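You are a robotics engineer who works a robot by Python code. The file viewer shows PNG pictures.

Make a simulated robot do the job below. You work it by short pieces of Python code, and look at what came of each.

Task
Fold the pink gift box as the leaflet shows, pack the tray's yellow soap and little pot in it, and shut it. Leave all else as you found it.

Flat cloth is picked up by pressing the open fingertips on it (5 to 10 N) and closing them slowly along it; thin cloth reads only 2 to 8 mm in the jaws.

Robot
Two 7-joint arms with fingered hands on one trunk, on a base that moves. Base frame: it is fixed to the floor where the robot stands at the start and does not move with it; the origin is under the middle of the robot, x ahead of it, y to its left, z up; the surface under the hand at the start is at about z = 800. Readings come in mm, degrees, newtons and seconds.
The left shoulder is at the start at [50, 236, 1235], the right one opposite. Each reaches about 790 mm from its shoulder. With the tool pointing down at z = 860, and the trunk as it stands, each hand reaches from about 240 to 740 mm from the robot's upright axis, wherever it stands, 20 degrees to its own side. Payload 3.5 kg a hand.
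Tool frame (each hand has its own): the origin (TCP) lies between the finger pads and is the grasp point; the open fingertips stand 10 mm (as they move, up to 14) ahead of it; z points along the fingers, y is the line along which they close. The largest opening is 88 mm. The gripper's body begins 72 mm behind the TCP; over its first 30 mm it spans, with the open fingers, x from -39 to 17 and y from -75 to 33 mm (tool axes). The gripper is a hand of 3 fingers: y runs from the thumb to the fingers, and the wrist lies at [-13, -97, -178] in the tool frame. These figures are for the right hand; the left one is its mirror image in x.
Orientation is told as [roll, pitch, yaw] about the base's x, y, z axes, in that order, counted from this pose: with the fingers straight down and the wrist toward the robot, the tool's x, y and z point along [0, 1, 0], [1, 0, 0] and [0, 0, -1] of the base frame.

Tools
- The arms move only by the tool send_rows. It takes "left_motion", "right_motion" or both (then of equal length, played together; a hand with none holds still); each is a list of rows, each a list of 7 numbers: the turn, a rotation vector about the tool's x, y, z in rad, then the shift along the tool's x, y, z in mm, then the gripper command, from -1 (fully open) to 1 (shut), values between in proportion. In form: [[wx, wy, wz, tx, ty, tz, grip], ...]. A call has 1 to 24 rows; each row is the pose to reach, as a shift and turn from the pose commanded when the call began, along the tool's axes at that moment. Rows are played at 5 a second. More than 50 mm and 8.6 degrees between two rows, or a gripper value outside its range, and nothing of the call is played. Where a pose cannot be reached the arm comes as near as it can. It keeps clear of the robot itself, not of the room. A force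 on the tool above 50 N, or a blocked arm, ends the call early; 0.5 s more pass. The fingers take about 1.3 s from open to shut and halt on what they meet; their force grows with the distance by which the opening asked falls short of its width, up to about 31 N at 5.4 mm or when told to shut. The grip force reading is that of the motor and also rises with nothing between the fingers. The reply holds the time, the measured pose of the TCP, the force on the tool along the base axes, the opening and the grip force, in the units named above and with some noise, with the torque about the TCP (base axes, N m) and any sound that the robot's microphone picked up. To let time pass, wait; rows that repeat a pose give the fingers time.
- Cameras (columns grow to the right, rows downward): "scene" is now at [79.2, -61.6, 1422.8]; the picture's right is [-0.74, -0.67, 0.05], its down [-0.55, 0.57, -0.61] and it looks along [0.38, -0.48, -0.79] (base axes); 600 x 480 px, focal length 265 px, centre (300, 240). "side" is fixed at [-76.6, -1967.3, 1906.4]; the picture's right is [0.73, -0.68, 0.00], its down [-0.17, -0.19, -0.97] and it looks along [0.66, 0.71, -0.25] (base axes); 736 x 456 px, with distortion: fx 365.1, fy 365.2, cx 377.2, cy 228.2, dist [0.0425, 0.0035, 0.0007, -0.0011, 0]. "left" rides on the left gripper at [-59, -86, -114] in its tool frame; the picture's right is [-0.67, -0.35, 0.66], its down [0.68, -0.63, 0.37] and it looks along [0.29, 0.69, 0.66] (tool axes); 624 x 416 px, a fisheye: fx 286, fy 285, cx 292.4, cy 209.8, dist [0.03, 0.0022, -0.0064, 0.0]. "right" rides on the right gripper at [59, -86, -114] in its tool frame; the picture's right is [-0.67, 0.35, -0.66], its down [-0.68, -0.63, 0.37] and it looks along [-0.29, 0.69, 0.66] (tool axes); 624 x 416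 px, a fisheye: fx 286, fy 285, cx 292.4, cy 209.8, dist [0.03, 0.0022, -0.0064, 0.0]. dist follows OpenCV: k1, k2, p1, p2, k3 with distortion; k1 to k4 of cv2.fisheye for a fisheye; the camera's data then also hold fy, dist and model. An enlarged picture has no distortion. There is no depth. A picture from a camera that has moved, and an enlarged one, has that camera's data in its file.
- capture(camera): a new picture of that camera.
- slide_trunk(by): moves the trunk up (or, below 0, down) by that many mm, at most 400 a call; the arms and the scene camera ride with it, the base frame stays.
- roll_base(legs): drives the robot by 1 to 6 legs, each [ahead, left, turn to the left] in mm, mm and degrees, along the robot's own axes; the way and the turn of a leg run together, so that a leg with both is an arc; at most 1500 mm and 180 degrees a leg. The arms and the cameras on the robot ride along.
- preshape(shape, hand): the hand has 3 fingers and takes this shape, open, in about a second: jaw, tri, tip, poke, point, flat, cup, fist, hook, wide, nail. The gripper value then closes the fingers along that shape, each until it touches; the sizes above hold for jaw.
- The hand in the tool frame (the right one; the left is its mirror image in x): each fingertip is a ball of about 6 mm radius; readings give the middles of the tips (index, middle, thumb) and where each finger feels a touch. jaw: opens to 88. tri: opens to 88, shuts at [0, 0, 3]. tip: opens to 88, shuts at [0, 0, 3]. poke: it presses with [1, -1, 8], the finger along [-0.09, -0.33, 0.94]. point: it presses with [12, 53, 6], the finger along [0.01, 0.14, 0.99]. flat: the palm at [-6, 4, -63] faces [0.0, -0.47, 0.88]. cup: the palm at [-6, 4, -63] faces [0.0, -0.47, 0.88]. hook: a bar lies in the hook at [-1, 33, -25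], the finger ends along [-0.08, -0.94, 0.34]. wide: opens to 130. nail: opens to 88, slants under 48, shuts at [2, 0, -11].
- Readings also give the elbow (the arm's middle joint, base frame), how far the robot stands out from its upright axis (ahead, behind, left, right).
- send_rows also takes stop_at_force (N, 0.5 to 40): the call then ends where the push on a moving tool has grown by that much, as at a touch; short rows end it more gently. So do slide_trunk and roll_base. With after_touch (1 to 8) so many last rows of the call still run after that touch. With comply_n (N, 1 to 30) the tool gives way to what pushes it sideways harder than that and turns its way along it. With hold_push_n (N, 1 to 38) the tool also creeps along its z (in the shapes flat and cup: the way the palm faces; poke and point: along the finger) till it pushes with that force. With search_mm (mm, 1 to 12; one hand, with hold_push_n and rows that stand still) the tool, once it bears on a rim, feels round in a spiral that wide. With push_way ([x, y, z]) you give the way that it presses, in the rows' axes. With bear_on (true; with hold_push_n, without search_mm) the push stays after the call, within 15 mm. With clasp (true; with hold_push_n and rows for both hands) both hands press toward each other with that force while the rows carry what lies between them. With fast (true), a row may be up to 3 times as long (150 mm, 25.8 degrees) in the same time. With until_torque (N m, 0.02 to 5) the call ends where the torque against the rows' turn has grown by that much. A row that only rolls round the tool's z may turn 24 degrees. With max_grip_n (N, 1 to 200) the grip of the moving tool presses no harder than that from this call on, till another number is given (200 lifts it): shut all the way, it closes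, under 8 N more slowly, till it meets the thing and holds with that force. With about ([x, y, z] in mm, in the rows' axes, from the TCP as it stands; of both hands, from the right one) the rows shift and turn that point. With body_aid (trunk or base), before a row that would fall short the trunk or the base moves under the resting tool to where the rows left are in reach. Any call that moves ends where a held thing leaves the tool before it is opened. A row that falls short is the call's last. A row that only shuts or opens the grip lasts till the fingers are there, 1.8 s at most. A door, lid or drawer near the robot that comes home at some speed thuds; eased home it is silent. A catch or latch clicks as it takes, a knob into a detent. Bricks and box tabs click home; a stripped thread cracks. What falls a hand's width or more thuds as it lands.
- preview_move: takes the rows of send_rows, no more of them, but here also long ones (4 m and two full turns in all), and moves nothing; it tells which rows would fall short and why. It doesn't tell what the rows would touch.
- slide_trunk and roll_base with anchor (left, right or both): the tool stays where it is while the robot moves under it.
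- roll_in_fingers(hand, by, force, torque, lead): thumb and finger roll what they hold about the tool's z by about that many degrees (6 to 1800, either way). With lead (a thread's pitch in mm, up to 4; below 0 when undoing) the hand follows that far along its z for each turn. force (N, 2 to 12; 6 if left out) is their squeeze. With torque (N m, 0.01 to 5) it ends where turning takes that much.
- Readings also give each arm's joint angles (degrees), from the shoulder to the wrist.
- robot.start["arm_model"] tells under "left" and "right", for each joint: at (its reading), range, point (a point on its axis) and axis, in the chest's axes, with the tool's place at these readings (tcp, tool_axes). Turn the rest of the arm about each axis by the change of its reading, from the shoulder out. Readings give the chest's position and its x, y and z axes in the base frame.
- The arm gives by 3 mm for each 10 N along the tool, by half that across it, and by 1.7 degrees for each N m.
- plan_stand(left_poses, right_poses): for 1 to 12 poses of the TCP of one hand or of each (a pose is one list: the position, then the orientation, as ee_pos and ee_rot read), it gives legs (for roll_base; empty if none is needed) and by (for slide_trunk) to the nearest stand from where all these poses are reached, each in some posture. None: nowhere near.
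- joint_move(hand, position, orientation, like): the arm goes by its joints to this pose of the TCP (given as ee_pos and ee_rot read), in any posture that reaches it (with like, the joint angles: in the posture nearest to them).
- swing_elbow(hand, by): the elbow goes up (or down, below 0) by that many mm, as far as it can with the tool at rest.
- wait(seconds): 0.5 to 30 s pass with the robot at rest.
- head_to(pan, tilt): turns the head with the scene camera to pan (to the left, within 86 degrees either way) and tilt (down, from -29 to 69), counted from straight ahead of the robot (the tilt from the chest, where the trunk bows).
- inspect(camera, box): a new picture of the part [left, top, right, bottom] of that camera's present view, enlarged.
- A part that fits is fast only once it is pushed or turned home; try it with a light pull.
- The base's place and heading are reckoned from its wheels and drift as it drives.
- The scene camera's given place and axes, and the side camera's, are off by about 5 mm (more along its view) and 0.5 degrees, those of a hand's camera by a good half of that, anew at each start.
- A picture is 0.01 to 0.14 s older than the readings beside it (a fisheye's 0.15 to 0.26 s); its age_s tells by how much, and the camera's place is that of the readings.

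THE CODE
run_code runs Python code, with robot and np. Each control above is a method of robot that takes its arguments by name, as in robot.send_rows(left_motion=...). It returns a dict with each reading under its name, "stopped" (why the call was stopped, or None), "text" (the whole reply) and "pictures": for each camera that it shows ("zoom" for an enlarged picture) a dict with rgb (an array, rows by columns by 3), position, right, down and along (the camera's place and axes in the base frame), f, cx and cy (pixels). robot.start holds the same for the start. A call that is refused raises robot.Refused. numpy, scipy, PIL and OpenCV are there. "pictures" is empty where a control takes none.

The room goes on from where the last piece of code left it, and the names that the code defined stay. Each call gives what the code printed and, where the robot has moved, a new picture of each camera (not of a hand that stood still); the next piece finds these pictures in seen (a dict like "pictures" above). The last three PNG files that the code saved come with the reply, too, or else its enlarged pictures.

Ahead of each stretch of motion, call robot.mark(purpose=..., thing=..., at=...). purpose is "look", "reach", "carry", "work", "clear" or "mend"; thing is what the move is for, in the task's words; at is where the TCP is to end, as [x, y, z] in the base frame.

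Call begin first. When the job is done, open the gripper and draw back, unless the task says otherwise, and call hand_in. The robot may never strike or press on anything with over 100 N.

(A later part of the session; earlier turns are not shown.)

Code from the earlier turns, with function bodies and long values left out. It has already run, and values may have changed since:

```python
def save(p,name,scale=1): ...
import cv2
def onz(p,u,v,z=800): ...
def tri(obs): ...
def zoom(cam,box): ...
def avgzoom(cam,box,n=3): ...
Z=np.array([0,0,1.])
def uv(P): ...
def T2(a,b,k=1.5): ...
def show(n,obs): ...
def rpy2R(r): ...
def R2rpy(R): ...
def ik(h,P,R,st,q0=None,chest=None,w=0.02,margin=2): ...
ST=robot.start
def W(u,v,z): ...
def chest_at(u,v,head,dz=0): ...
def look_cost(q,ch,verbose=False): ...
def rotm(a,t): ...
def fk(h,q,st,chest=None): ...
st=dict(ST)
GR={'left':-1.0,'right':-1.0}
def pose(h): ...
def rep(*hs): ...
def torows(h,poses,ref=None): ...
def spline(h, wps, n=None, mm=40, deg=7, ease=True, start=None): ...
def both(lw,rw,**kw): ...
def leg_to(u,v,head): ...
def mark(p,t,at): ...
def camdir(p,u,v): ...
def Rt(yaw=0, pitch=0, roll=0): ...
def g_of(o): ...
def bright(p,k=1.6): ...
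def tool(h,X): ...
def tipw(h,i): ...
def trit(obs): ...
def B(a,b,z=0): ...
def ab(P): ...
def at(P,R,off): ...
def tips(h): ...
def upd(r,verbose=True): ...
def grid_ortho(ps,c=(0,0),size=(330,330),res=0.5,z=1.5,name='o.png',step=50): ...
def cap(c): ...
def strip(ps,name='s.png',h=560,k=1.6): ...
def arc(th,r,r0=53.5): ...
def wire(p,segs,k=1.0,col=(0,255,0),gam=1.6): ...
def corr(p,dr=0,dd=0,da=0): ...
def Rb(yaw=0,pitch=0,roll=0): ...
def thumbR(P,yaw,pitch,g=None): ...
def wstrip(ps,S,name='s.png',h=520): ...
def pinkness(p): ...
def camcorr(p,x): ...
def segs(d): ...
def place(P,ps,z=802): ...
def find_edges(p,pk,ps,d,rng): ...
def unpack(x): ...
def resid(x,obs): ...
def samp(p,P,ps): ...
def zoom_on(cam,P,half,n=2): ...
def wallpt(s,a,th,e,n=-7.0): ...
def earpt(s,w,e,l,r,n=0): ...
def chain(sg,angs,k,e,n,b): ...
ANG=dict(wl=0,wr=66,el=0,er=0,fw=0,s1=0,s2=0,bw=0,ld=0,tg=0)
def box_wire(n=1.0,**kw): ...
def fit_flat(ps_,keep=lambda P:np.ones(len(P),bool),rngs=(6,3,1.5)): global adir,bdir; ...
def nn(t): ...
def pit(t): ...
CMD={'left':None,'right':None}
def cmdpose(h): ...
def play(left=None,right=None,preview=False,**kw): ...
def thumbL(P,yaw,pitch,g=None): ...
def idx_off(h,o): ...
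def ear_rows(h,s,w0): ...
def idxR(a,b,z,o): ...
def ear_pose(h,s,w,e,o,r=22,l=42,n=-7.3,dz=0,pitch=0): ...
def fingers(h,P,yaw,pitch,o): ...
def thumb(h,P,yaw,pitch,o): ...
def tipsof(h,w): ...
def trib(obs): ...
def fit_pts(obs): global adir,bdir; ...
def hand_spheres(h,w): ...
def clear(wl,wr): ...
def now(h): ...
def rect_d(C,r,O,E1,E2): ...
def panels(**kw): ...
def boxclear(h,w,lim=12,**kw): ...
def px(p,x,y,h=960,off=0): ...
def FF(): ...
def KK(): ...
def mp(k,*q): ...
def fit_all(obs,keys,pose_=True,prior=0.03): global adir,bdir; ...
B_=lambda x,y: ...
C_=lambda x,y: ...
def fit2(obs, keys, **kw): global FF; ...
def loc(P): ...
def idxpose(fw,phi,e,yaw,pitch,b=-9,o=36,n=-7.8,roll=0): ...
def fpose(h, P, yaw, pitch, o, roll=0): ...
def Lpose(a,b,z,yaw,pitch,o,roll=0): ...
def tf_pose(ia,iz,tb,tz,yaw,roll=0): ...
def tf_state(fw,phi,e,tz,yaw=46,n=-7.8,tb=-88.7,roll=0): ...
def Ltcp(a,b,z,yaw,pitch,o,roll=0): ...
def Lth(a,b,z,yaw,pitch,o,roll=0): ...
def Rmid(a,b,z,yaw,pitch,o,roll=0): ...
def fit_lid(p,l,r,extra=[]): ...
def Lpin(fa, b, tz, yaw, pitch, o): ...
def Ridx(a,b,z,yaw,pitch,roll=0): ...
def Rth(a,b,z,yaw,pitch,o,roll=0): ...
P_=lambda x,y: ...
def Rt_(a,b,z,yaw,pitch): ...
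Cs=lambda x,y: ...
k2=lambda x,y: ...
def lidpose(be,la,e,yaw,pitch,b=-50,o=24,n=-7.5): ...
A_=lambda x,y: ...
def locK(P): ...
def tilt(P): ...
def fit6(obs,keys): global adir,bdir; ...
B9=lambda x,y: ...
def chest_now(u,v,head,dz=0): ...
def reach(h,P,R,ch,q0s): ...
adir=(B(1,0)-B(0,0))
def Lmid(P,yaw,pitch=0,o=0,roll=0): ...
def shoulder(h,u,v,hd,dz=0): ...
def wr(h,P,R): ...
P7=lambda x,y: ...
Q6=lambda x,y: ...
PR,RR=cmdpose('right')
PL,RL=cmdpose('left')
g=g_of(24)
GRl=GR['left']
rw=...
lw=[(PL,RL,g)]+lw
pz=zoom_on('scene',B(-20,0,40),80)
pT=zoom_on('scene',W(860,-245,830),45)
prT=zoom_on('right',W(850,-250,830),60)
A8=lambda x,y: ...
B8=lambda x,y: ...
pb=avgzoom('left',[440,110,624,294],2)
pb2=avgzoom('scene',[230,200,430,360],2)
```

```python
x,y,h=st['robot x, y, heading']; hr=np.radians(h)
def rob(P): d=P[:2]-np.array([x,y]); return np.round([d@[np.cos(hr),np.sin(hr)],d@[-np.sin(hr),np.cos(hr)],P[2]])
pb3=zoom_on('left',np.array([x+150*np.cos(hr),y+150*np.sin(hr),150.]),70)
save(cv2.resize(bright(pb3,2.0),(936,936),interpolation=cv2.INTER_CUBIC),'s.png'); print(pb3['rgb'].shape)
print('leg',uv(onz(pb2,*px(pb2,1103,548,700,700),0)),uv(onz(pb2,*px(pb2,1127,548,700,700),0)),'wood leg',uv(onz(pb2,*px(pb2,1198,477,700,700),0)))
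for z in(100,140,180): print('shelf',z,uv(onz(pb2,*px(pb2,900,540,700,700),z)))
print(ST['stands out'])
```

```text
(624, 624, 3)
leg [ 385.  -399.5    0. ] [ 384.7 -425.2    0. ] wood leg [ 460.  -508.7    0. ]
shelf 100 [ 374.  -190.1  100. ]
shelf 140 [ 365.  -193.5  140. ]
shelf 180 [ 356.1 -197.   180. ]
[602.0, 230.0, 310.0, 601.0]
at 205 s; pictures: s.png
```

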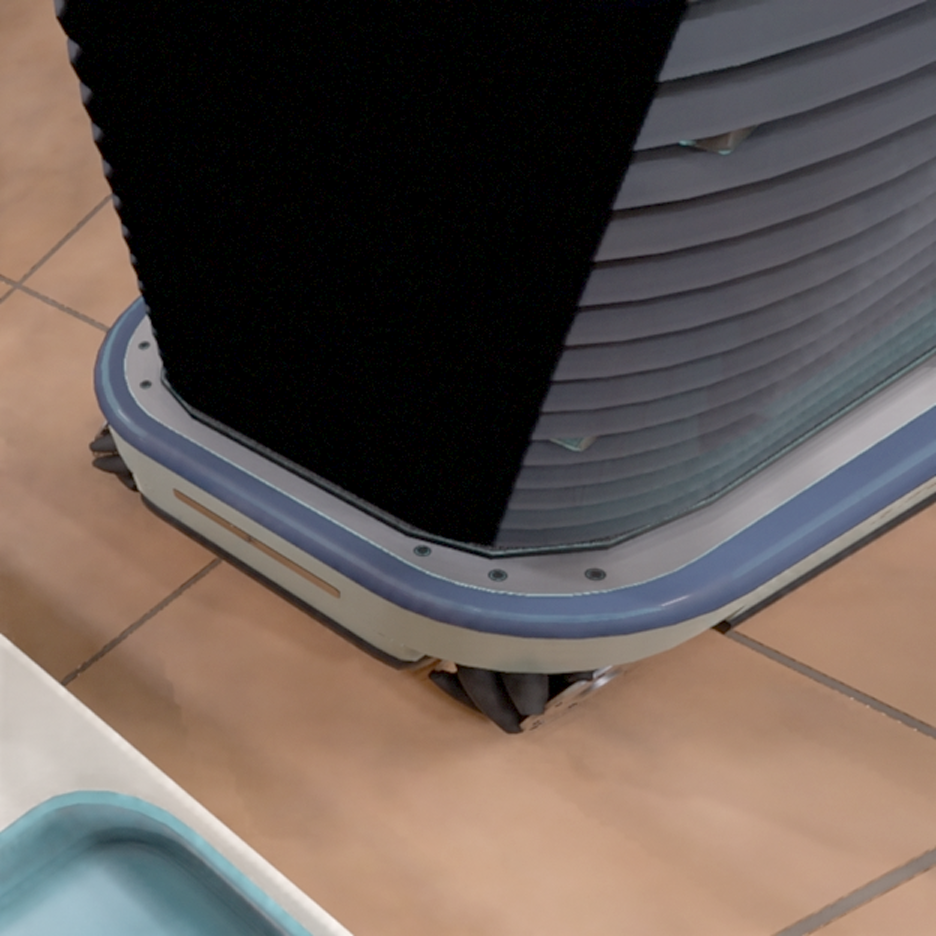

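```python
for z in(60,75,90):
    print('wheel',z,[rob(onz(pb3,*px(pb3,a,b,936),z)) for a,b in[(515,733),(430,678),(92,447),(93,465),(622,668)]])
for z in(170,200,230,260):
    print('rim',z,[rob(onz(pb3,*px(pb3,a,b,936),z))[:2] for a,b in[(250,530),(420,616),(560,638),(700,606),(936,450),(96,390),(120,315)]])
print('bolts'); 
for z in(170,200,230,260): print(z,[rob(onz(pb3,*px(pb3,a,b,936),z))[:2] for a,b in[(422,551),(497,575),(595,574),(146,385),(144,345)]])
```

```text
wheel 60 [array([220., 191.,  60.]), array([219., 134.,  60.]), array([ 206., -194.,   60.]), array([ 221., -179.,   60.]), array([141., 193.,  60.])]
wheel 75 [array([223., 192.,  75.]), array([223., 136.,  75.]), array([ 210., -188.,   75.]), array([ 225., -172.,   75.]), array([145., 194.,  75.])]
wheel 90 [array([227., 193.,  90.]), array([226., 138.,  90.]), array([ 213., -181.,   90.]), array([ 228., -166.,   90.]), array([150., 195.,  90.])]
rim 170 [array([223.,  -4.]), array([212., 113.]), array([177., 169.]), array([118., 194.]), array([-22., 192.]), array([ 186., -188.]), array([ 113., -231.])]
rim 200 [array([230.,   4.]), array([220., 117.]), array([187., 171.]), array([129., 196.]), array([ -6., 194.]), array([ 195., -174.]), array([ 125., -215.])]
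rim 230 [array([238.,  13.]), array([228., 122.]), array([196., 174.]), array([141., 198.]), array([ 10., 196.]), array([ 204., -159.]), array([ 136., -200.])]
rim 260 [array([246.,  21.]), array([236., 126.]), array([205., 177.]), array([152., 200.]), array([ 25., 198.]), array([ 213., -145.]), array([ 147., -184.])]
bolts
170 [array([171.,  80.]), array([161., 119.]), array([130., 150.]), array([ 160., -159.]), array([ 128., -191.])]
200 [array([180.,  86.]), array([170., 123.]), array([141., 153.]), array([ 170., -146.]), array([ 139., -176.])]
230 [array([190.,  91.]), array([180., 128.]), array([151., 157.]), array([ 179., -132.]), array([ 150., -162.])]
260 [array([199.,  97.]), array([190., 132.]), array([162., 160.]), array([ 189., -119.]), array([ 161., -147.])]
at 205 s; pictures: none, as the robot has not moved
```

```python
def base_clear(u,v,hd,L=232,Hw=197):
    c,s=np.cos(np.radians(hd)),np.sin(np.radians(hd))
    obs=np.array([(385,vv) for vv in np.arange(-425,300,5.)]+[(uu,-425) for uu in range(385,460,5)]+[(458,vv) for vv in np.arange(-1000,-425,5.)])
    d=obs-np.array([u,v]); xx=np.abs(d@[c,s])-L; yy=np.abs(d@[-s,c])-Hw
    return float(np.min(np.where((xx>0)|(yy>0),np.hypot(np.maximum(xx,0),np.maximum(yy,0)),np.maximum(xx,yy))))
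res=[]
for hd in range(15,61,5):
  for v in range(-600,-200,20):
    u=max(uu for uu in range(20,160,2) if base_clear(uu,v,hd)>=28)
    S=shoulder('right',u,v,hd); SL=shoulder('left',u,v,hd)
    dp=np.linalg.norm(wr('right',W(940,-269,836),Rt(12,8))-S)
    db=min(np.linalg.norm(wr('right',B(0,b,z),Rb(0,p_))-S) for b,p_ in((-40,0),(40,8)) for z in(22,85))
    dl=np.linalg.norm(wr('left',*Lmid(B(-5,0,66),-85)[:2])-SL)
    res.append((round(min(580-dp,db-290,570-dl)),u,v,hd,round(dp),round(db),round(dl)))
res.sort(reverse=True)
for r_ in res[:14]: print(r_)
print([r_ for r_ in res if r_[2]>=-400][:4])
```

```text
(3, 126, -540, 45, 577, 335, 549)
(3, 112, -520, 45, 577, 324, 558)
(-4, 92, -500, 45, 583, 317, 574)
(-5, 128, -560, 50, 569, 331, 575)
(-6, 124, -520, 40, 586, 340, 525)
(-8, 126, -560, 45, 588, 353, 555)
(-8, 108, -500, 40, 588, 331, 537)
(-11, 128, -580, 50, 580, 349, 581)
(-11, 116, -540, 50, 567, 318, 581)
(-13, 90, -480, 40, 593, 324, 551)
(-14, 54, -340, 35, 589, 276, 566)
(-15, 56, -300, 30, 593, 275, 550)
(-15, 54, -360, 35, 595, 287, 564)
(-15, 52, -380, 40, 586, 280, 585)
[(-14, 54, -340, 35, 589, 276, 566), (-15, 56, -300, 30, 593, 275, 550), (-15, 54, -360, 35, 595, 287, 564), (-15, 52, -380, 40, 586, 280, 585)]
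at 205 s; pictures: none, as the robot has not moved
```

```python
qR=np.array(st['right_joint angles']); qL=np.array(st['left_joint angles'])
tests={'right':[(W(787,-244,900),Rt(-6,0)),(W(787,-244,822),Rt(-6,0)),(B(0,-40,90),Rb(0,0)),(B(0,-40,22),Rb(0,0)),(W(938,-269,890),Rt(12,14)),(W(938,-269,834),Rt(12,14)),(B(0,40,95),Rb(0,14)),(B(0,40,32),Rb(0,14)),(B(40,0,110),Rb(45,5,10)),(B(63,0,42),Rb(90,0,25))],
 'left':[Lmid(B(-195,0,110),-90)[:2],Lmid(B(-65,0,120),-90)[:2],Lmid(B(-10,0,66),-90)[:2]]}
for (u,v,hd) in[(122,-520,40),(108,-500,40),(110,-490,35)]:
    ch=chest_now(u,v,hd-17.4); print(u,v,hd,'clear',round(base_clear(u,v,hd)),uv(shoulder('right',u,v,hd)))
    for h in tests:
        q=qR if h=='right' else qL
        for P,R in tests[h]:
            q,e=ik(h,P,R,st,q,ch); _,_,pts=fk(h,q,st,ch)
            print('  ',h,uv(P).round(),round(e),q.round(),'elb',uv(pts[3]).round())
leg=leg_to(122,-520,40-17.4); print(leg)
x,y,h=st['robot x, y, heading']; out=[]
for f in np.linspace(0.1,1,10):
    t=np.radians(leg[2])*f; A=np.array([[np.sin(t),-(1-np.cos(t))],[1-np.cos(t),np.sin(t)]])/np.radians(leg[2]); d=A@np.array(leg[:2]); hr=np.radians(h)
    p=uv(np.array([x+d[0]*np.cos(hr)-d[1]*np.sin(hr),y+d[0]*np.sin(hr)+d[1]*np.cos(hr),0])); out.append((p[:2].round().tolist(),round(base_clear(p[0],p[1],h+17.4+leg[2]*f))))
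print(out)
```

```text
122 -520 40 clear 31 [ 348.9 -635.5 1102.1]
   right [ 787. -244.  900.] 0 [  84.   40.  -57.   68.   78. -115.  124.] elb [ 627. -526. 1055.]
   right [ 787. -244.  822.] 0 [  78.   37.  -60.   64.   70. -104.  122.] elb [ 618. -524. 1021.]
   right [ 597. -303.  890.] 0 [  89.   54.  -75.  121.   96. -124.  156.] elb [ 647. -583. 1097.]
   right [ 597. -303.  822.] 0 [  81.   50.  -78.  117.   83. -119.  155.] elb [ 642. -581. 1052.]
   right [ 938. -269.  890.] 0 [ 90.  44. -80.  45.  65. -59.  83.] elb [ 634. -535. 1083.]
   right [ 938. -269.  834.] 0 [ 86.  40. -82.  38.  61. -52.  83.] elb [ 625. -521. 1053.]
   right [ 582. -225.  896.] 0 [ 122.   34. -112.  109.   92. -101.  167.] elb [ 573. -460. 1214.]
   right [ 582. -225.  832.] 0 [ 107.   32. -107.  105.   85. -109.  170.] elb [ 593. -458. 1138.]
   right [ 629. -256.  910.] 0 [105.  69. -99. 115.  68. -45.  89.] elb [ 642. -638. 1178.]
   right [ 651. -252.  842.] 0 [ 72.  48. -55.  68. 137. -80.  -8.] elb [ 637. -591. 1020.]
   left [ 388. -298.  914.] 0 [ 84.  47. -64. 120. 126. -75. -12.] elb [ 175.   -3. 1065.]
   left [ 516. -273.  924.] 0 [ 90.  31. -63.  85. 135. -86. -25.] elb [ 251.  -54. 1069.]
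   left [ 569. -262.  870.] 0 [ 89.  20. -63.  63. 134. -88. -37.] elb [ 284.  -96. 1043.]
108 -500 40 clear 28 [ 334.9 -615.5 1102.1]
   right [ 787. -244.  900.] 0 [  82.   43.  -56.   71.   78. -114.  122.] elb [ 619. -524. 1054.]
   right [ 787. -244.  822.] 0 [  77.   40.  -59.   67.   69. -103.  120.] elb [ 611. -522. 1020.]
   right [ 597. -303.  890.] 0 [  85.   58.  -72.  123.   94. -123.  153.] elb [ 636. -589. 1092.]
   right [ 597. -303.  822.] 0 [  77.   55.  -75.  120.   81. -118.  151.] elb [ 631. -588. 1048.]
   right [ 938. -269.  890.] 0 [ 88.  47. -77.  44.  64. -58.  79.] elb [ 624. -528. 1080.]
   right [ 938. -269.  834.] 0 [ 84.  42. -79.  37.  60. -51.  80.] elb [ 615. -513. 1050.]
   right [ 582. -225.  896.] 0 [ 119.   39. -110.  112.   90. -105.  167.] elb [ 579. -464. 1205.]
   right [ 582. -225.  832.] 0 [ 107.   36. -108.  109.   82. -108.  170.] elb [ 590. -456. 1142.]
   right [ 629. -256.  910.] 0 [ 107.   72. -102.  115.   68.  -41.   85.] elb [ 626. -638. 1184.]
   right [ 651. -252.  842.] 0 [ 72.  51. -57.  68. 141. -80. -11.] elb [ 627. -585. 1027.]
   left [ 388. -298.  914.] 0 [ 86.  43. -65. 118. 124. -74. -10.] elb [ 183.    5. 1064.]
   left [ 516. -273.  924.] 0 [ 92.  27. -63.  82. 134. -86. -24.] elb [ 253.  -49. 1068.]
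   left [ 569. -262.  870.] 0 [ 90.  15. -63.  59. 133. -88. -38.] elb [ 284.  -96. 1044.]
110 -490 35 clear 31 [ 326.  -624.9 1102.1]
   right [ 787. -244.  900.] 0 [  86.   36.  -58.   65.   76. -111.  119.] elb [ 606. -521. 1057.]
   right [ 787. -244.  822.] 0 [  80.   33.  -62.   61.   68. -100.  117.] elb [ 598. -518. 1023.]
   right [ 597. -303.  890.] 0 [  88.   53.  -74.  120.   93. -121.  150.] elb [ 627. -593. 1094.]
   right [ 597. -303.  822.] 0 [  81.   49.  -78.  117.   80. -116.  149.] elb [ 622. -592. 1049.]
   right [ 938. -269.  890.] 0 [ 92.  37. -79.  34.  67. -54.  73.] elb [ 605. -511. 1078.]
   right [ 938. -269.  834.] 0 [ 88.  30. -80.  23.  65. -45.  70.] elb [ 589. -487. 1045.]
   right [ 582. -225.  896.] 0 [ 123.   32. -113.  109.   89.  -98.  164.] elb [ 559. -465. 1218.]
   right [ 582. -225.  832.] 0 [ 115.   27. -116.  105.   82.  -97.  168.] elb [ 562. -446. 1173.]
   right [ 629. -256.  910.] 0 [ 128.   59. -129.  112.   55.  -23.  101.] elb [ 592. -599. 1251.]
   right [ 651. -252.  842.] 0 [ 113.   37. -143.   62.    6.   65.   85.] elb [ 596. -500. 1166.]
   left [ 388. -298.  914.] 0 [ 83.  48. -63. 124. 120. -73.  -4.] elb [ 203.   23. 1064.]
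   left [ 516. -273.  924.] 0 [ 89.  34. -62.  90. 131. -83. -20.] elb [ 267.  -25. 1065.]
   left [ 569. -262.  870.] 0 [ 87.  24. -63.  70. 130. -85. -32.] elb [ 294.  -63. 1037.]
[105.48446462597344, -290.2977136820261, 40.6]
[([-60.0, -316.0], 205), ([-47.0, -344.0], 185), ([-31.0, -371.0], 165), ([-14.0, -396.0], 145), ([5.0, -421.0], 125), ([25.0, -444.0], 105), ([47.0, -465.0], 86), ([71.0, -485.0], 67), ([96.0, -504.0], 48), ([122.0, -520.0], 31)]
at 205 s; pictures: none, as the robot has not moved
```

```python
print(base_clear(115,-514,40))
pre={'pT':pT,'pz':pz}
leg=leg_to(115,-514,40-17.4)
mark('reach','yellow soap',W(600,-235,996))
r=upd(robot.roll_base(legs=[leg])); CMD['left']=CMD['right']=None
rep(); x,y,h=st['robot x, y, heading']; print(uv(np.array([x,y,0])),h+17.4)
```

```text
32.04009690422606
left uv [408.2 -62.5 975.9] rpy [  0.1  -0.1 -68.5] F(uvz) [ 0.1 -0.4 -0.1] open 25.3 gf 0.1 q [ 84.  69. -57.  96. 144. -85. -22.]
right uv [ 597.6 -234.6  996.4] rpy [ 0.  -5.9 11.4] F(uvz) [0.2 0.6 0.5] open 68.1 gf 0.3 q [  87.   45.  -52.  112.   96. -134.  133.]
[ 120.8 -518.     0. ] 40.099999999999994
at 208 s; pictures: scene, right, left, side
```

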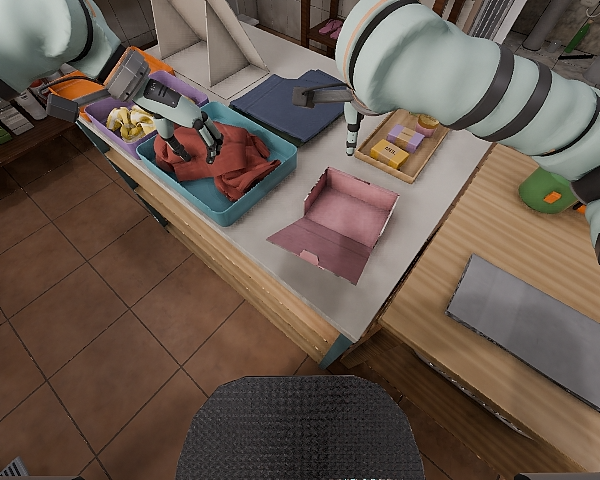

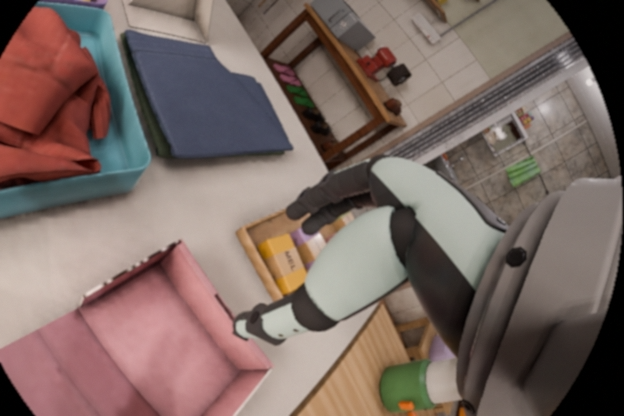

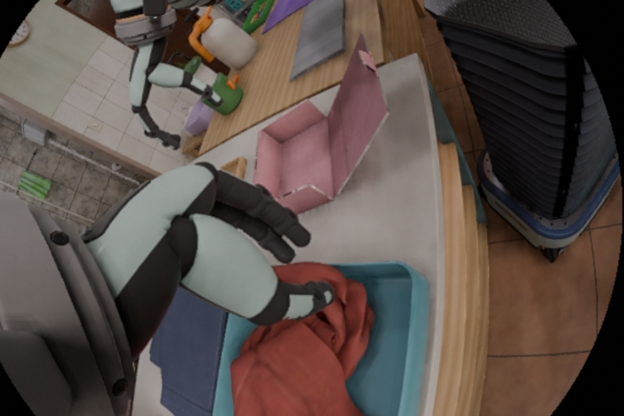

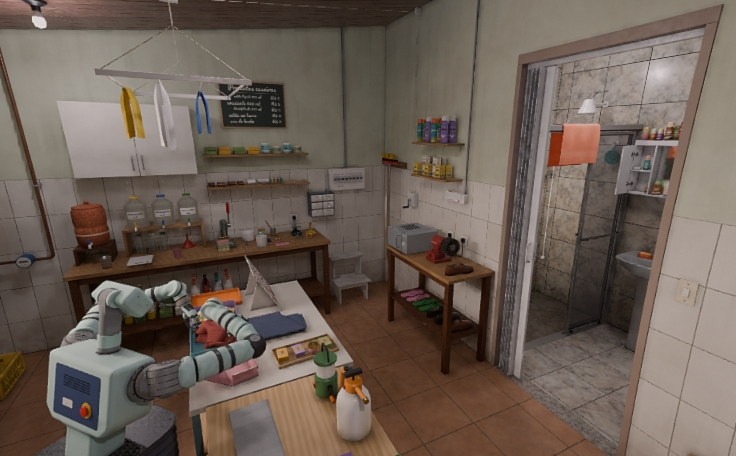

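```python
pz=zoom_on('scene',B(-40,0,40),72); pT=zoom_on('scene',W(830,-245,825),45); prT=zoom_on('right',W(800,-235,825),60); prB=zoom_on('right',B(0,20,30),130); plB=zoom_on('left',B(-40,0,50),100)
strip([pT,prT],'s.png',h=800,k=1.2)
wstrip([pz,prB,plB],box_wire(0),'s2.png',h=600)
```

```text
at 208 s; pictures: s.png, s2.png
```

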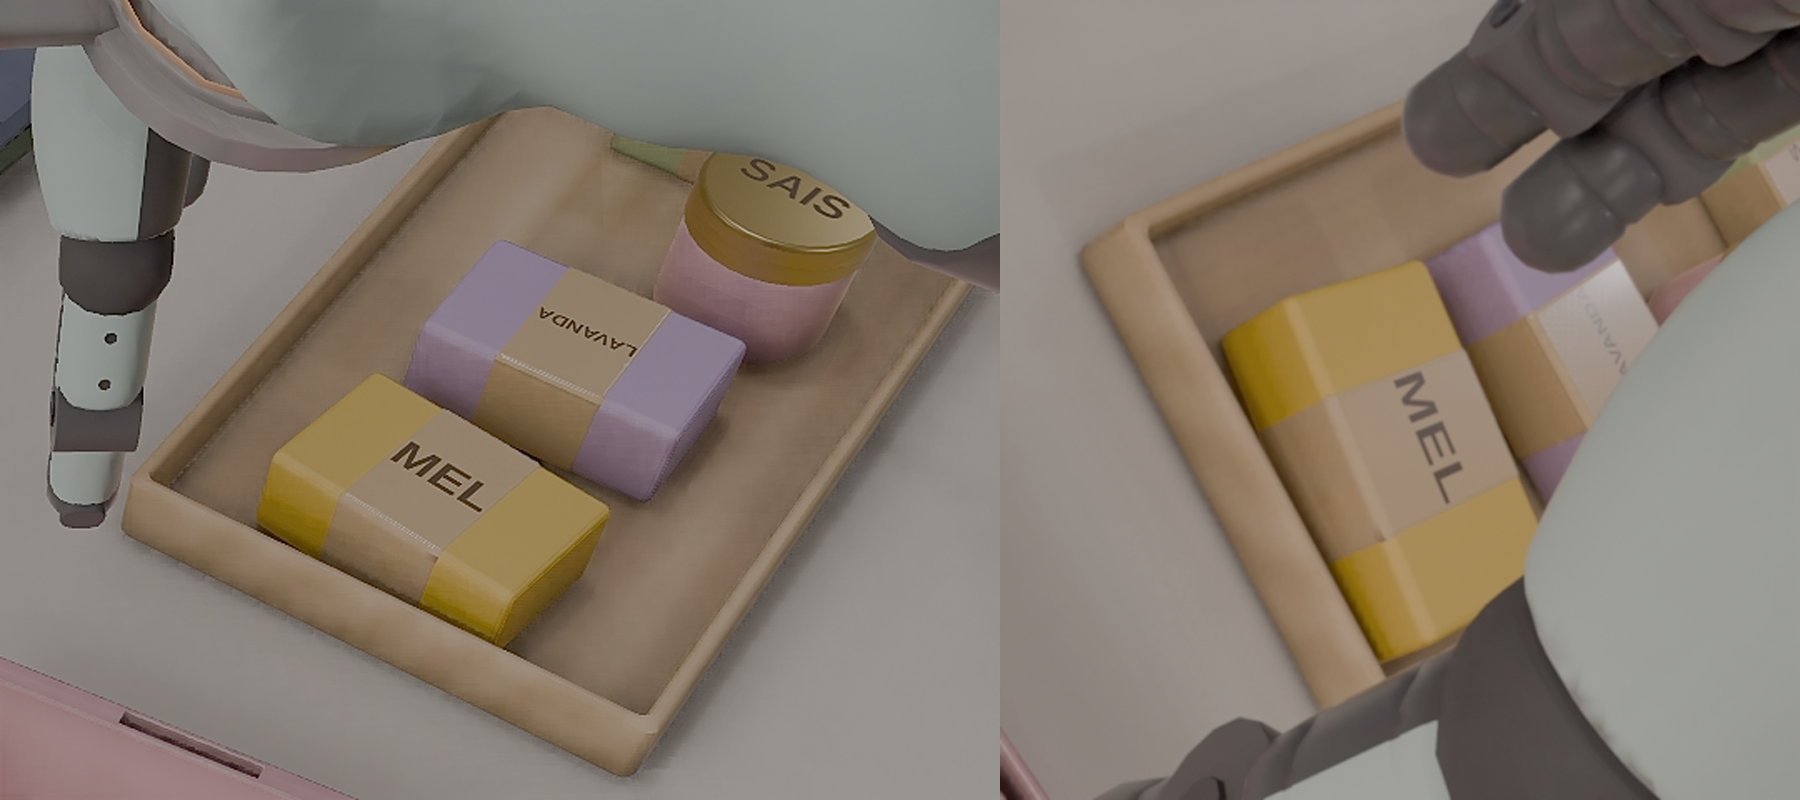

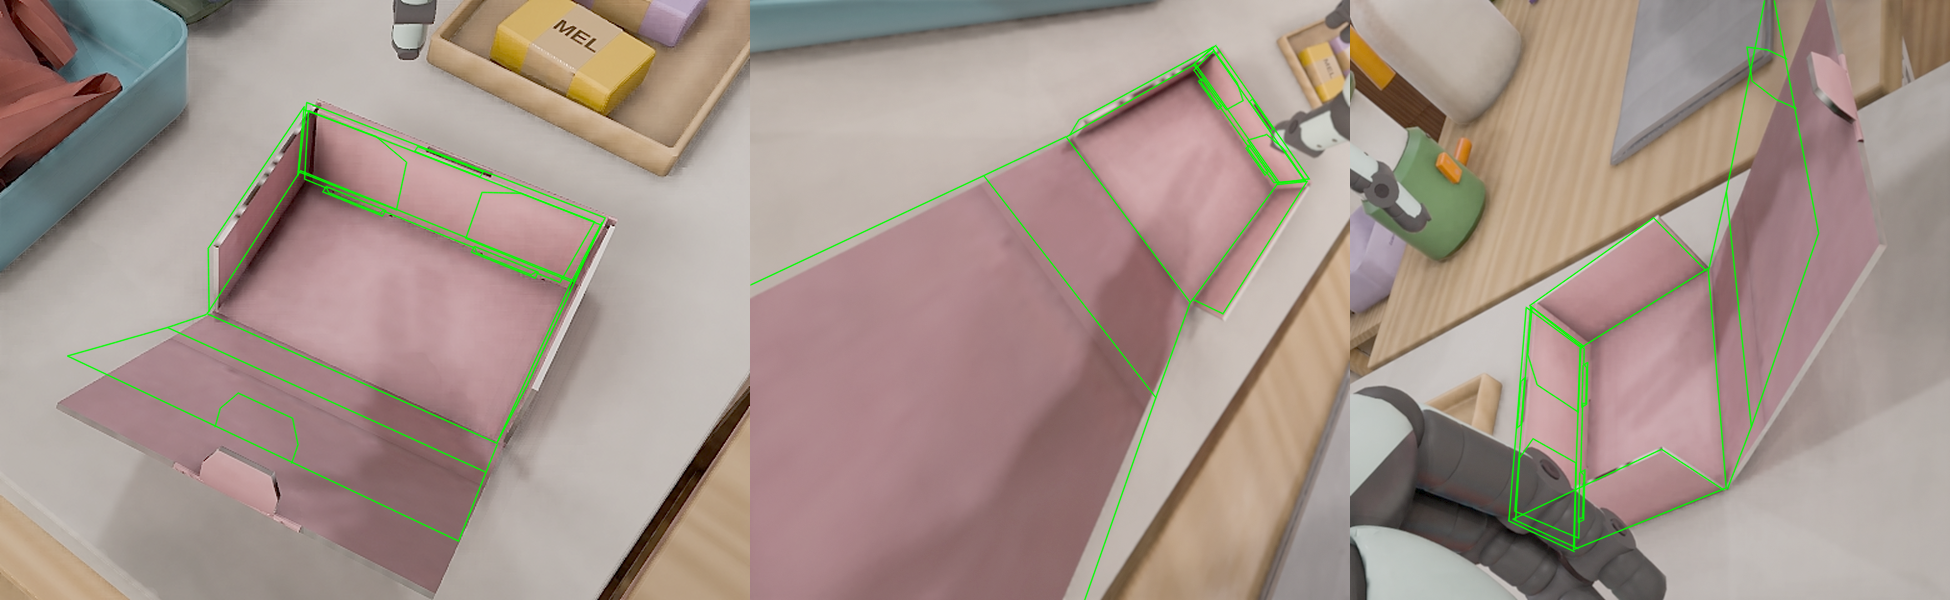

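```python
prB=zoom_on('right',B(0,0,30),85)
strip([pz,plB],'s.png',h=860,k=1.3); strip([prB],'s2.png',h=936,k=1.3)
A8=lambda x,y:(pT,*px(pT,x,y,800)); B8=lambda x,y:(prT,*px(prT,x,y,800,1000))
show('soap band far left',[A8(444,409),B8(1463,351)])
show('soap band near left',[A8(345,492),B8(1336,397)]); show('soap band near right',[A8(442,548),B8(1390,538)])
show('soap far left',[A8(375,372),B8(1423,260)]); show('soap near left',[A8(275,454),B8(1284,301)]); show('soap near right',[A8(512,598),B8(1428,644)])
show('tray near left in',[A8(151,477),B8(1150,228)])
show('M top left',[A8(409,442),B8(1423,372)]); show('L end',[A8(483,511),B8(1437,503)])
```

```text
soap band far left uv [ 814.3 -236.8  832.9] [0.7, 0.7]
soap band near left uv [ 768.5 -232.7  832.8] [0.5, 0.5]
soap band near right uv [ 764.8 -264.1  833.4] [1.3, 1.3]
soap far left uv [ 817.1 -213.5  831.7] [0.4, 0.4]
soap near left uv [ 770.3 -209.3  830.8] [1.1, 1.1]
soap near right uv [ 763.1 -287.   831.2] [1.2, 1.2]
tray near left in uv [ 753.7 -182.5  819.8] [0.3, 0.3]
M top left uv [ 795.1 -236.7  834.7] [0.2, 0.2]
L end uv [ 789.5 -264.   828.1] [1.9, 1.9]
at 208 s; pictures: s.png, s2.png
```

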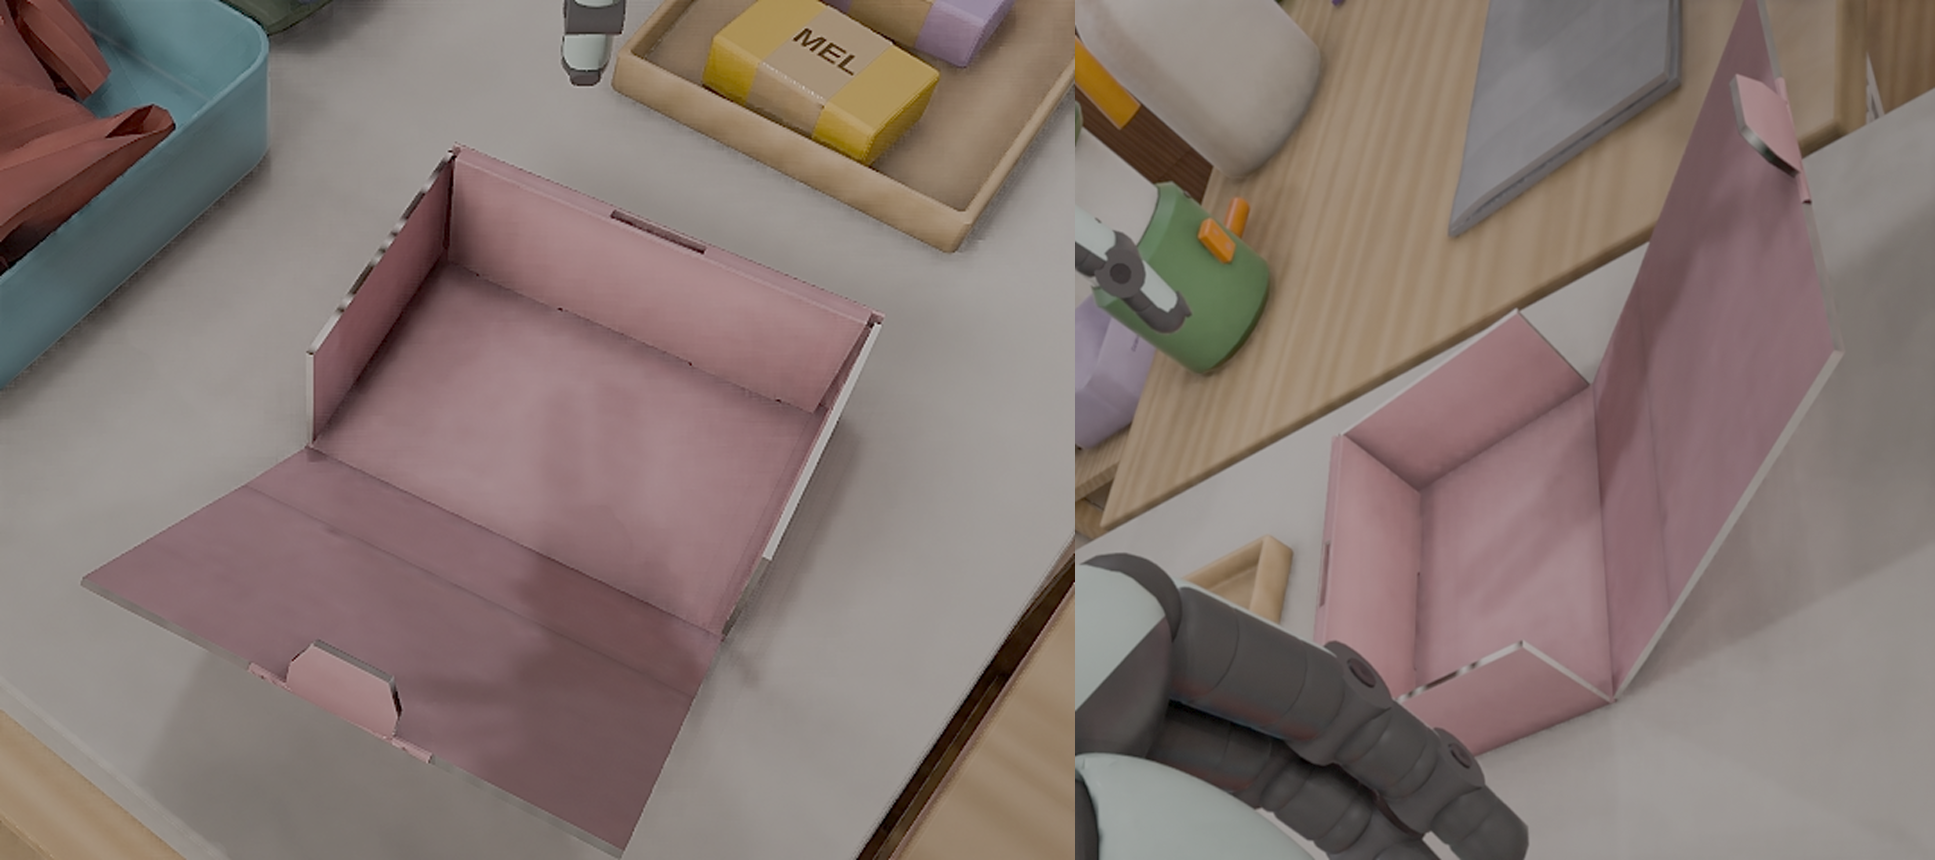

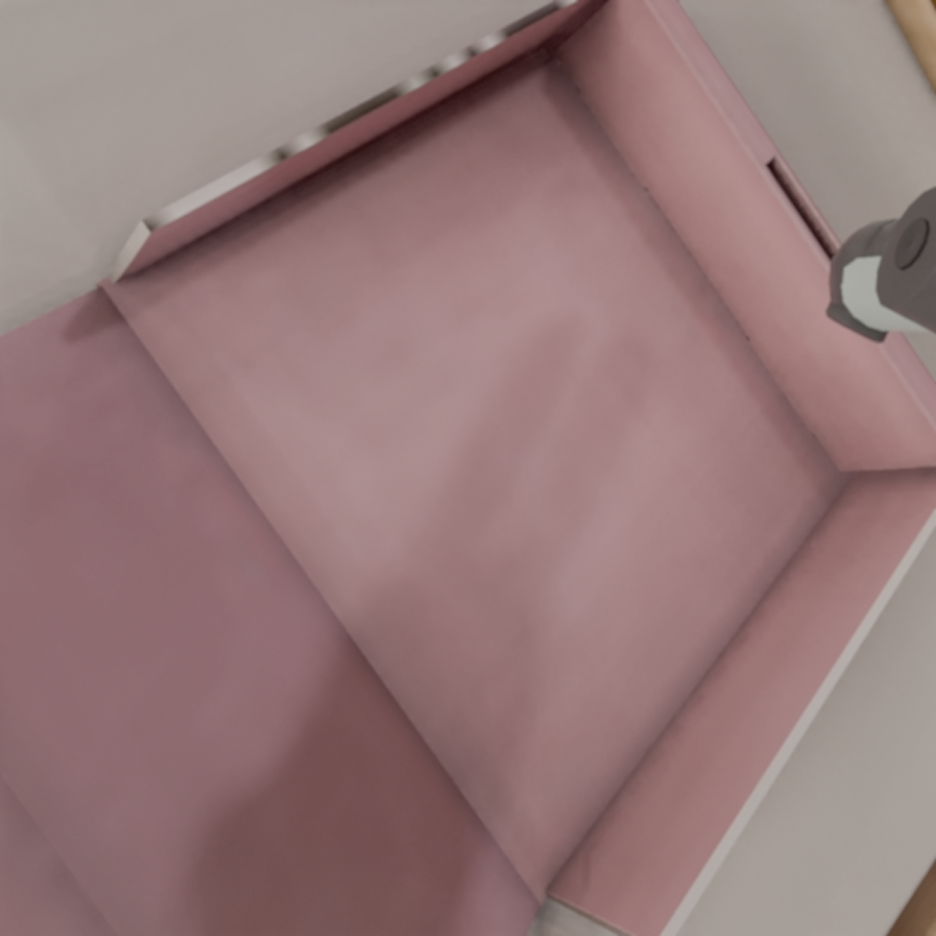

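```python
P8=lambda x,y:px(pz,x,y,860); L8=lambda x,y:px(plB,x,y,860,1075); R9=lambda x,y:px(prB,x,y,936)
ANG.update(bw=38,ld=1)
obs=[(pz,P8(82,582),('K',1,109.5,0,81.7)),(pz,P8(620,856),('K',1,109.5,0,-81.7)),(pz,P8(244,486),('K',1,0,1.2,81.7)),(pz,P8(695,696),('K',1,0,1.2,-81.7)),
(pz,P8(310,352),('wl',-54.6,53.4,0)),(pz,P8(766,558),('wr',-54.6,53.4,0)),(pz,P8(613,213),('F',1,3,1.2,18)),(pz,P8(704,250),('F',1,3,1.2,-18)),(pz,P8(316,642),('K',2,18.7,0,11)),(pz,P8(392,677),('K',2,18.7,0,-11)),
(plB,L8(1840,350),('K',1,109.5,0,81.7)),(plB,L8(1521,643),('wl',-54.6,53.4,0)),(plB,L8(1519,312),('wr',-54.6,53.4,0)),(plB,L8(1614,700),('B',-56.8,81.7,1.5)),(plB,L8(1735,78),('K',2,18.7,0,-11)),(plB,L8(1738,122),('K',2,18.7,0,11)),
(prB,R9(149,225),('wl',-54.6,53.4,0)),(prB,R9(103,287),('B',-56.8,81.7,2.5)),(prB,R9(771,161),('F',1,3,1.2,18)),(prB,R9(541,903),('B',-56.8,-81.7,2.5))]
fit_all(obs,['bw','ld','tg','wl','wr'])
for n_,q in[('nl',(275,454)),('nr',(512,598)),('fl',(375,372)),('fr',(610,508))]: print(n_,uv(onz(pT,*px(pT,*q,800),831.5)))
for q in[(151,477),(645,712)]: print('tray in',uv(onz(pT,*px(pT,*q,800),820)))
for q in[(420,335),(683,428),(746,343)]: print('lav',uv(onz(pT,*px(pT,*q,800),831.5)))
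SO=W(789.5,-250.3,820); 
rw=spline('right',[(W(735,-246,930),Rt(68,2),-1),(SO+Z*48,Rt(84.5,0),-1)])
print(len(rw)); t=play(right=rw+[(SO,Rt(84.5),-1)],preview=True)
```

```text
pose [ 591.2 -267.8   10.3] {'bw': 37.3, 'ld': 0.1, 'tg': 76.9, 'wl': 88.4, 'wr': 89.8}
[0.6 0.6 0.8 0.7 0.9 1.1 2.3 2.2 0.8 1.5 1.6 2.3 4.5 2.8 1.8 1.3 1.  1.2 1.  0.6]
nl [ 771.3 -209.4  831.5]
nr [ 764.5 -287.   831.5]
fl [ 818.  -213.3  831.5]
fr [ 811.5 -290.8  831.5]
tray in [ 754.  -182.6  820. ]
tray in [ 763.1 -331.5  820. ]
lav [ 839.9 -215.1  831.5]
lav [ 853.  -291.3  831.5]
lav [ 896.6 -288.6  831.5]
10
every row is in reach
at 208 s; pictures: scene, side
```

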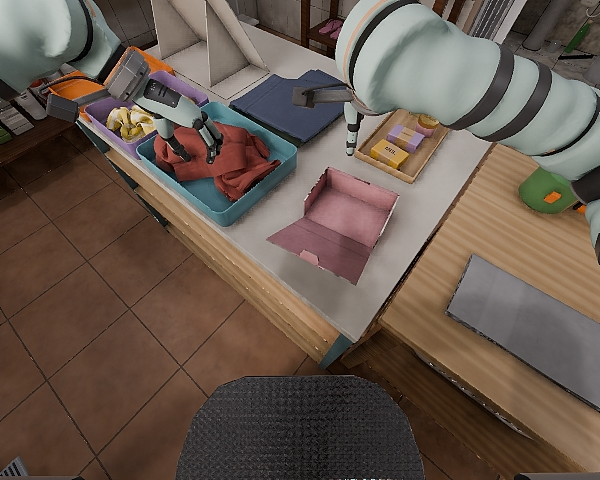

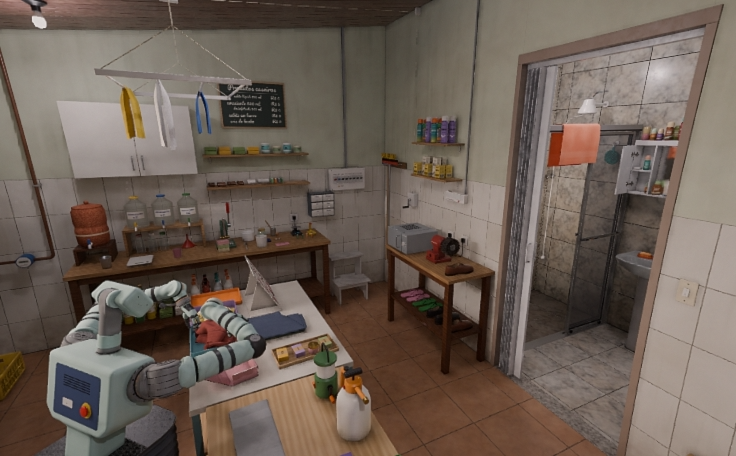

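```python
SO=W(791,-250.1,820)
rw=spline('right',[(W(748,-247,925),Rt(72,1),-1),(SO+Z*36,Rt(85,0),-1)])
mark('reach','yellow soap',SO)
r=play(right=rw); rep('right'); print(uv(st['right_elbow']))
pr=zoom_on('right',SO+Z*13,110); pT=zoom_on('scene',SO+Z*20,35)
def soapwire(C,yaw,L=79,Wd=48,z0=803.5,z1=833):
    ea=W(np.cos(np.radians(yaw)),np.sin(np.radians(yaw)),0)-W(0,0,0); eb=np.cross(Z,ea); c=np.array([C[0],C[1],0])
    cs=[(1,1),(1,-1),(-1,-1),(-1,1),(1,1)]
    return [[c+ea*i*Wd/2+eb*j*L/2+Z*z for i,j in cs] for z in(z0,z1)]
wstrip([pr,pT],soapwire(SO,-5),'s.png',h=800)
print([uv(tipw('right',i)) for i in range(3)])
```

```text
right uv [ 790.  -250.9  855.9] rpy [ 0.1  0.2 67.8] F(uvz) [-0.2  0.  -0.7] open 85.8 gf 0.1 q [ 67.  40. -26.  60.  94. -84.  -5.]
[ 617.1 -575.2  991.5]
[array([ 789.2, -201.3,  853.5]), array([ 802.6, -202.3,  851.9]), array([ 785.8, -301. ,  854.8])]
at 211 s; pictures: scene, right, side, s.png
```

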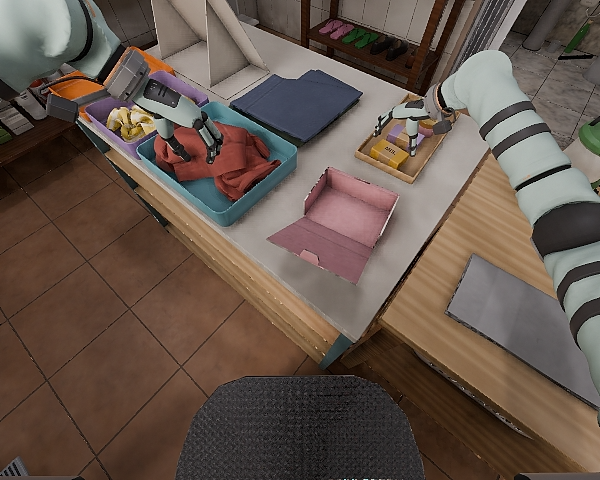

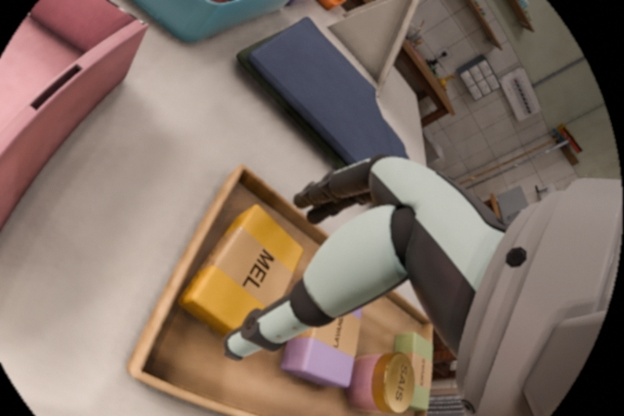

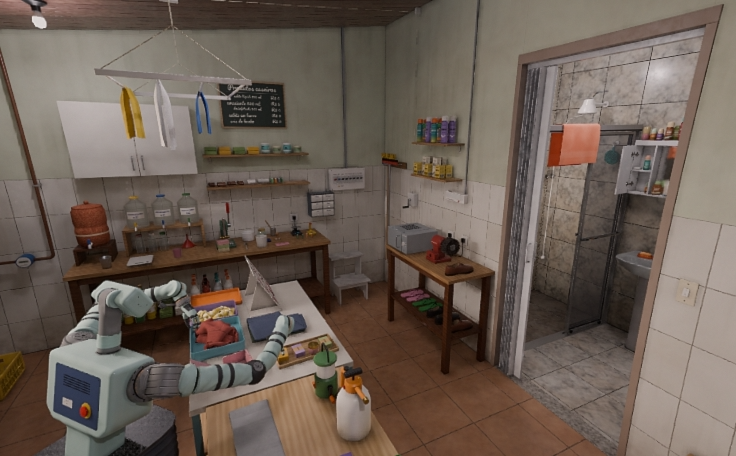

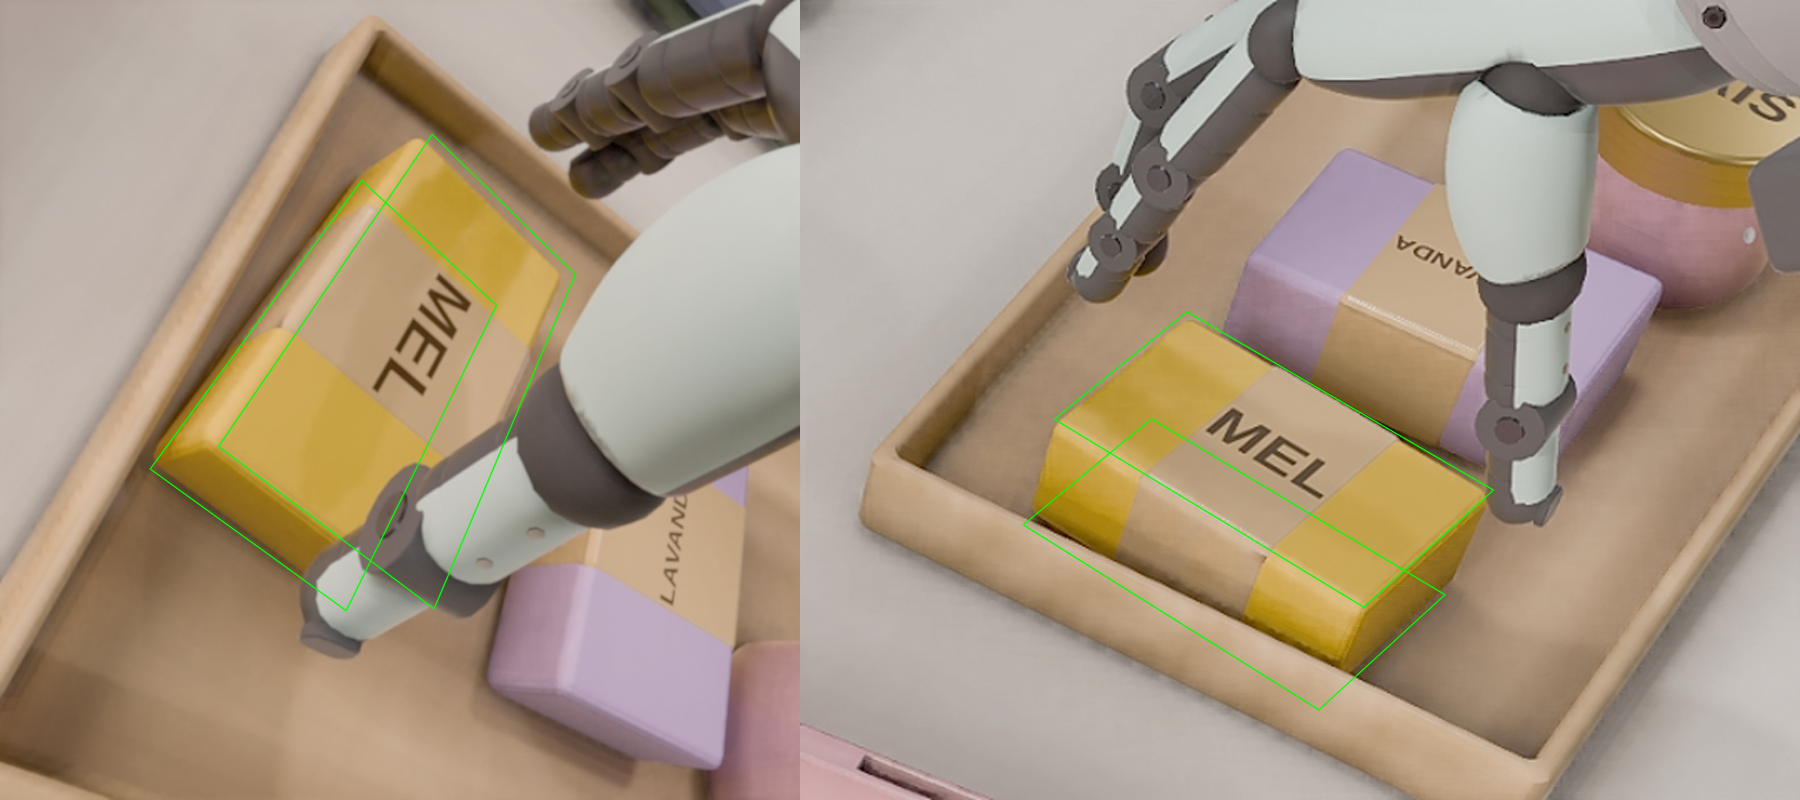

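```python
SO=W(790.3,-249.3,821.5); Rs=Rt(85,0)
r=play(right=[(SO+Z*d,Rs,-1) for d in(24,12,4,0)],stop_at_force=7); rep('right')
if not r['stopped']:
    r=play(right=[(SO,Rs,1)],max_grip_n=16); rep('right'); print(st['right_fingertips'])
pr=zoom_on('right',SO+Z*5,110); pT=zoom_on('scene',SO+Z*5,35)
wstrip([pr,pT],soapwire(SO,-5,z0=805.5),'s.png',h=800)
```

```text
right uv [ 790.5 -248.9  822.3] rpy [-0.2 -0.1 67.5] F(uvz) [ 0.1 -0.2  0.1] open 85.8 gf 0.2 q [ 65.  38. -26.  57.  91. -79.  -9.]
  * right_touch [[6.5, 38.2, -8.7], [-8.6, 40.4, 3.9], [0.8, -40.5, -8.3]]
right uv [ 790.1 -249.1  821.9] rpy [-0.2 -0.1 67.5] F(uvz) [-0.5 -0.1  1.1] open 77.9 gf 0.5 q [ 65.  38. -26.  57.  91. -79.  -9.]
[[4.4, 46.2, 3.1], [-9.0, 45.1, 3.8], [0.3, -47.9, 1.5]]
at 213 s; pictures: scene, right, side, s.png
```

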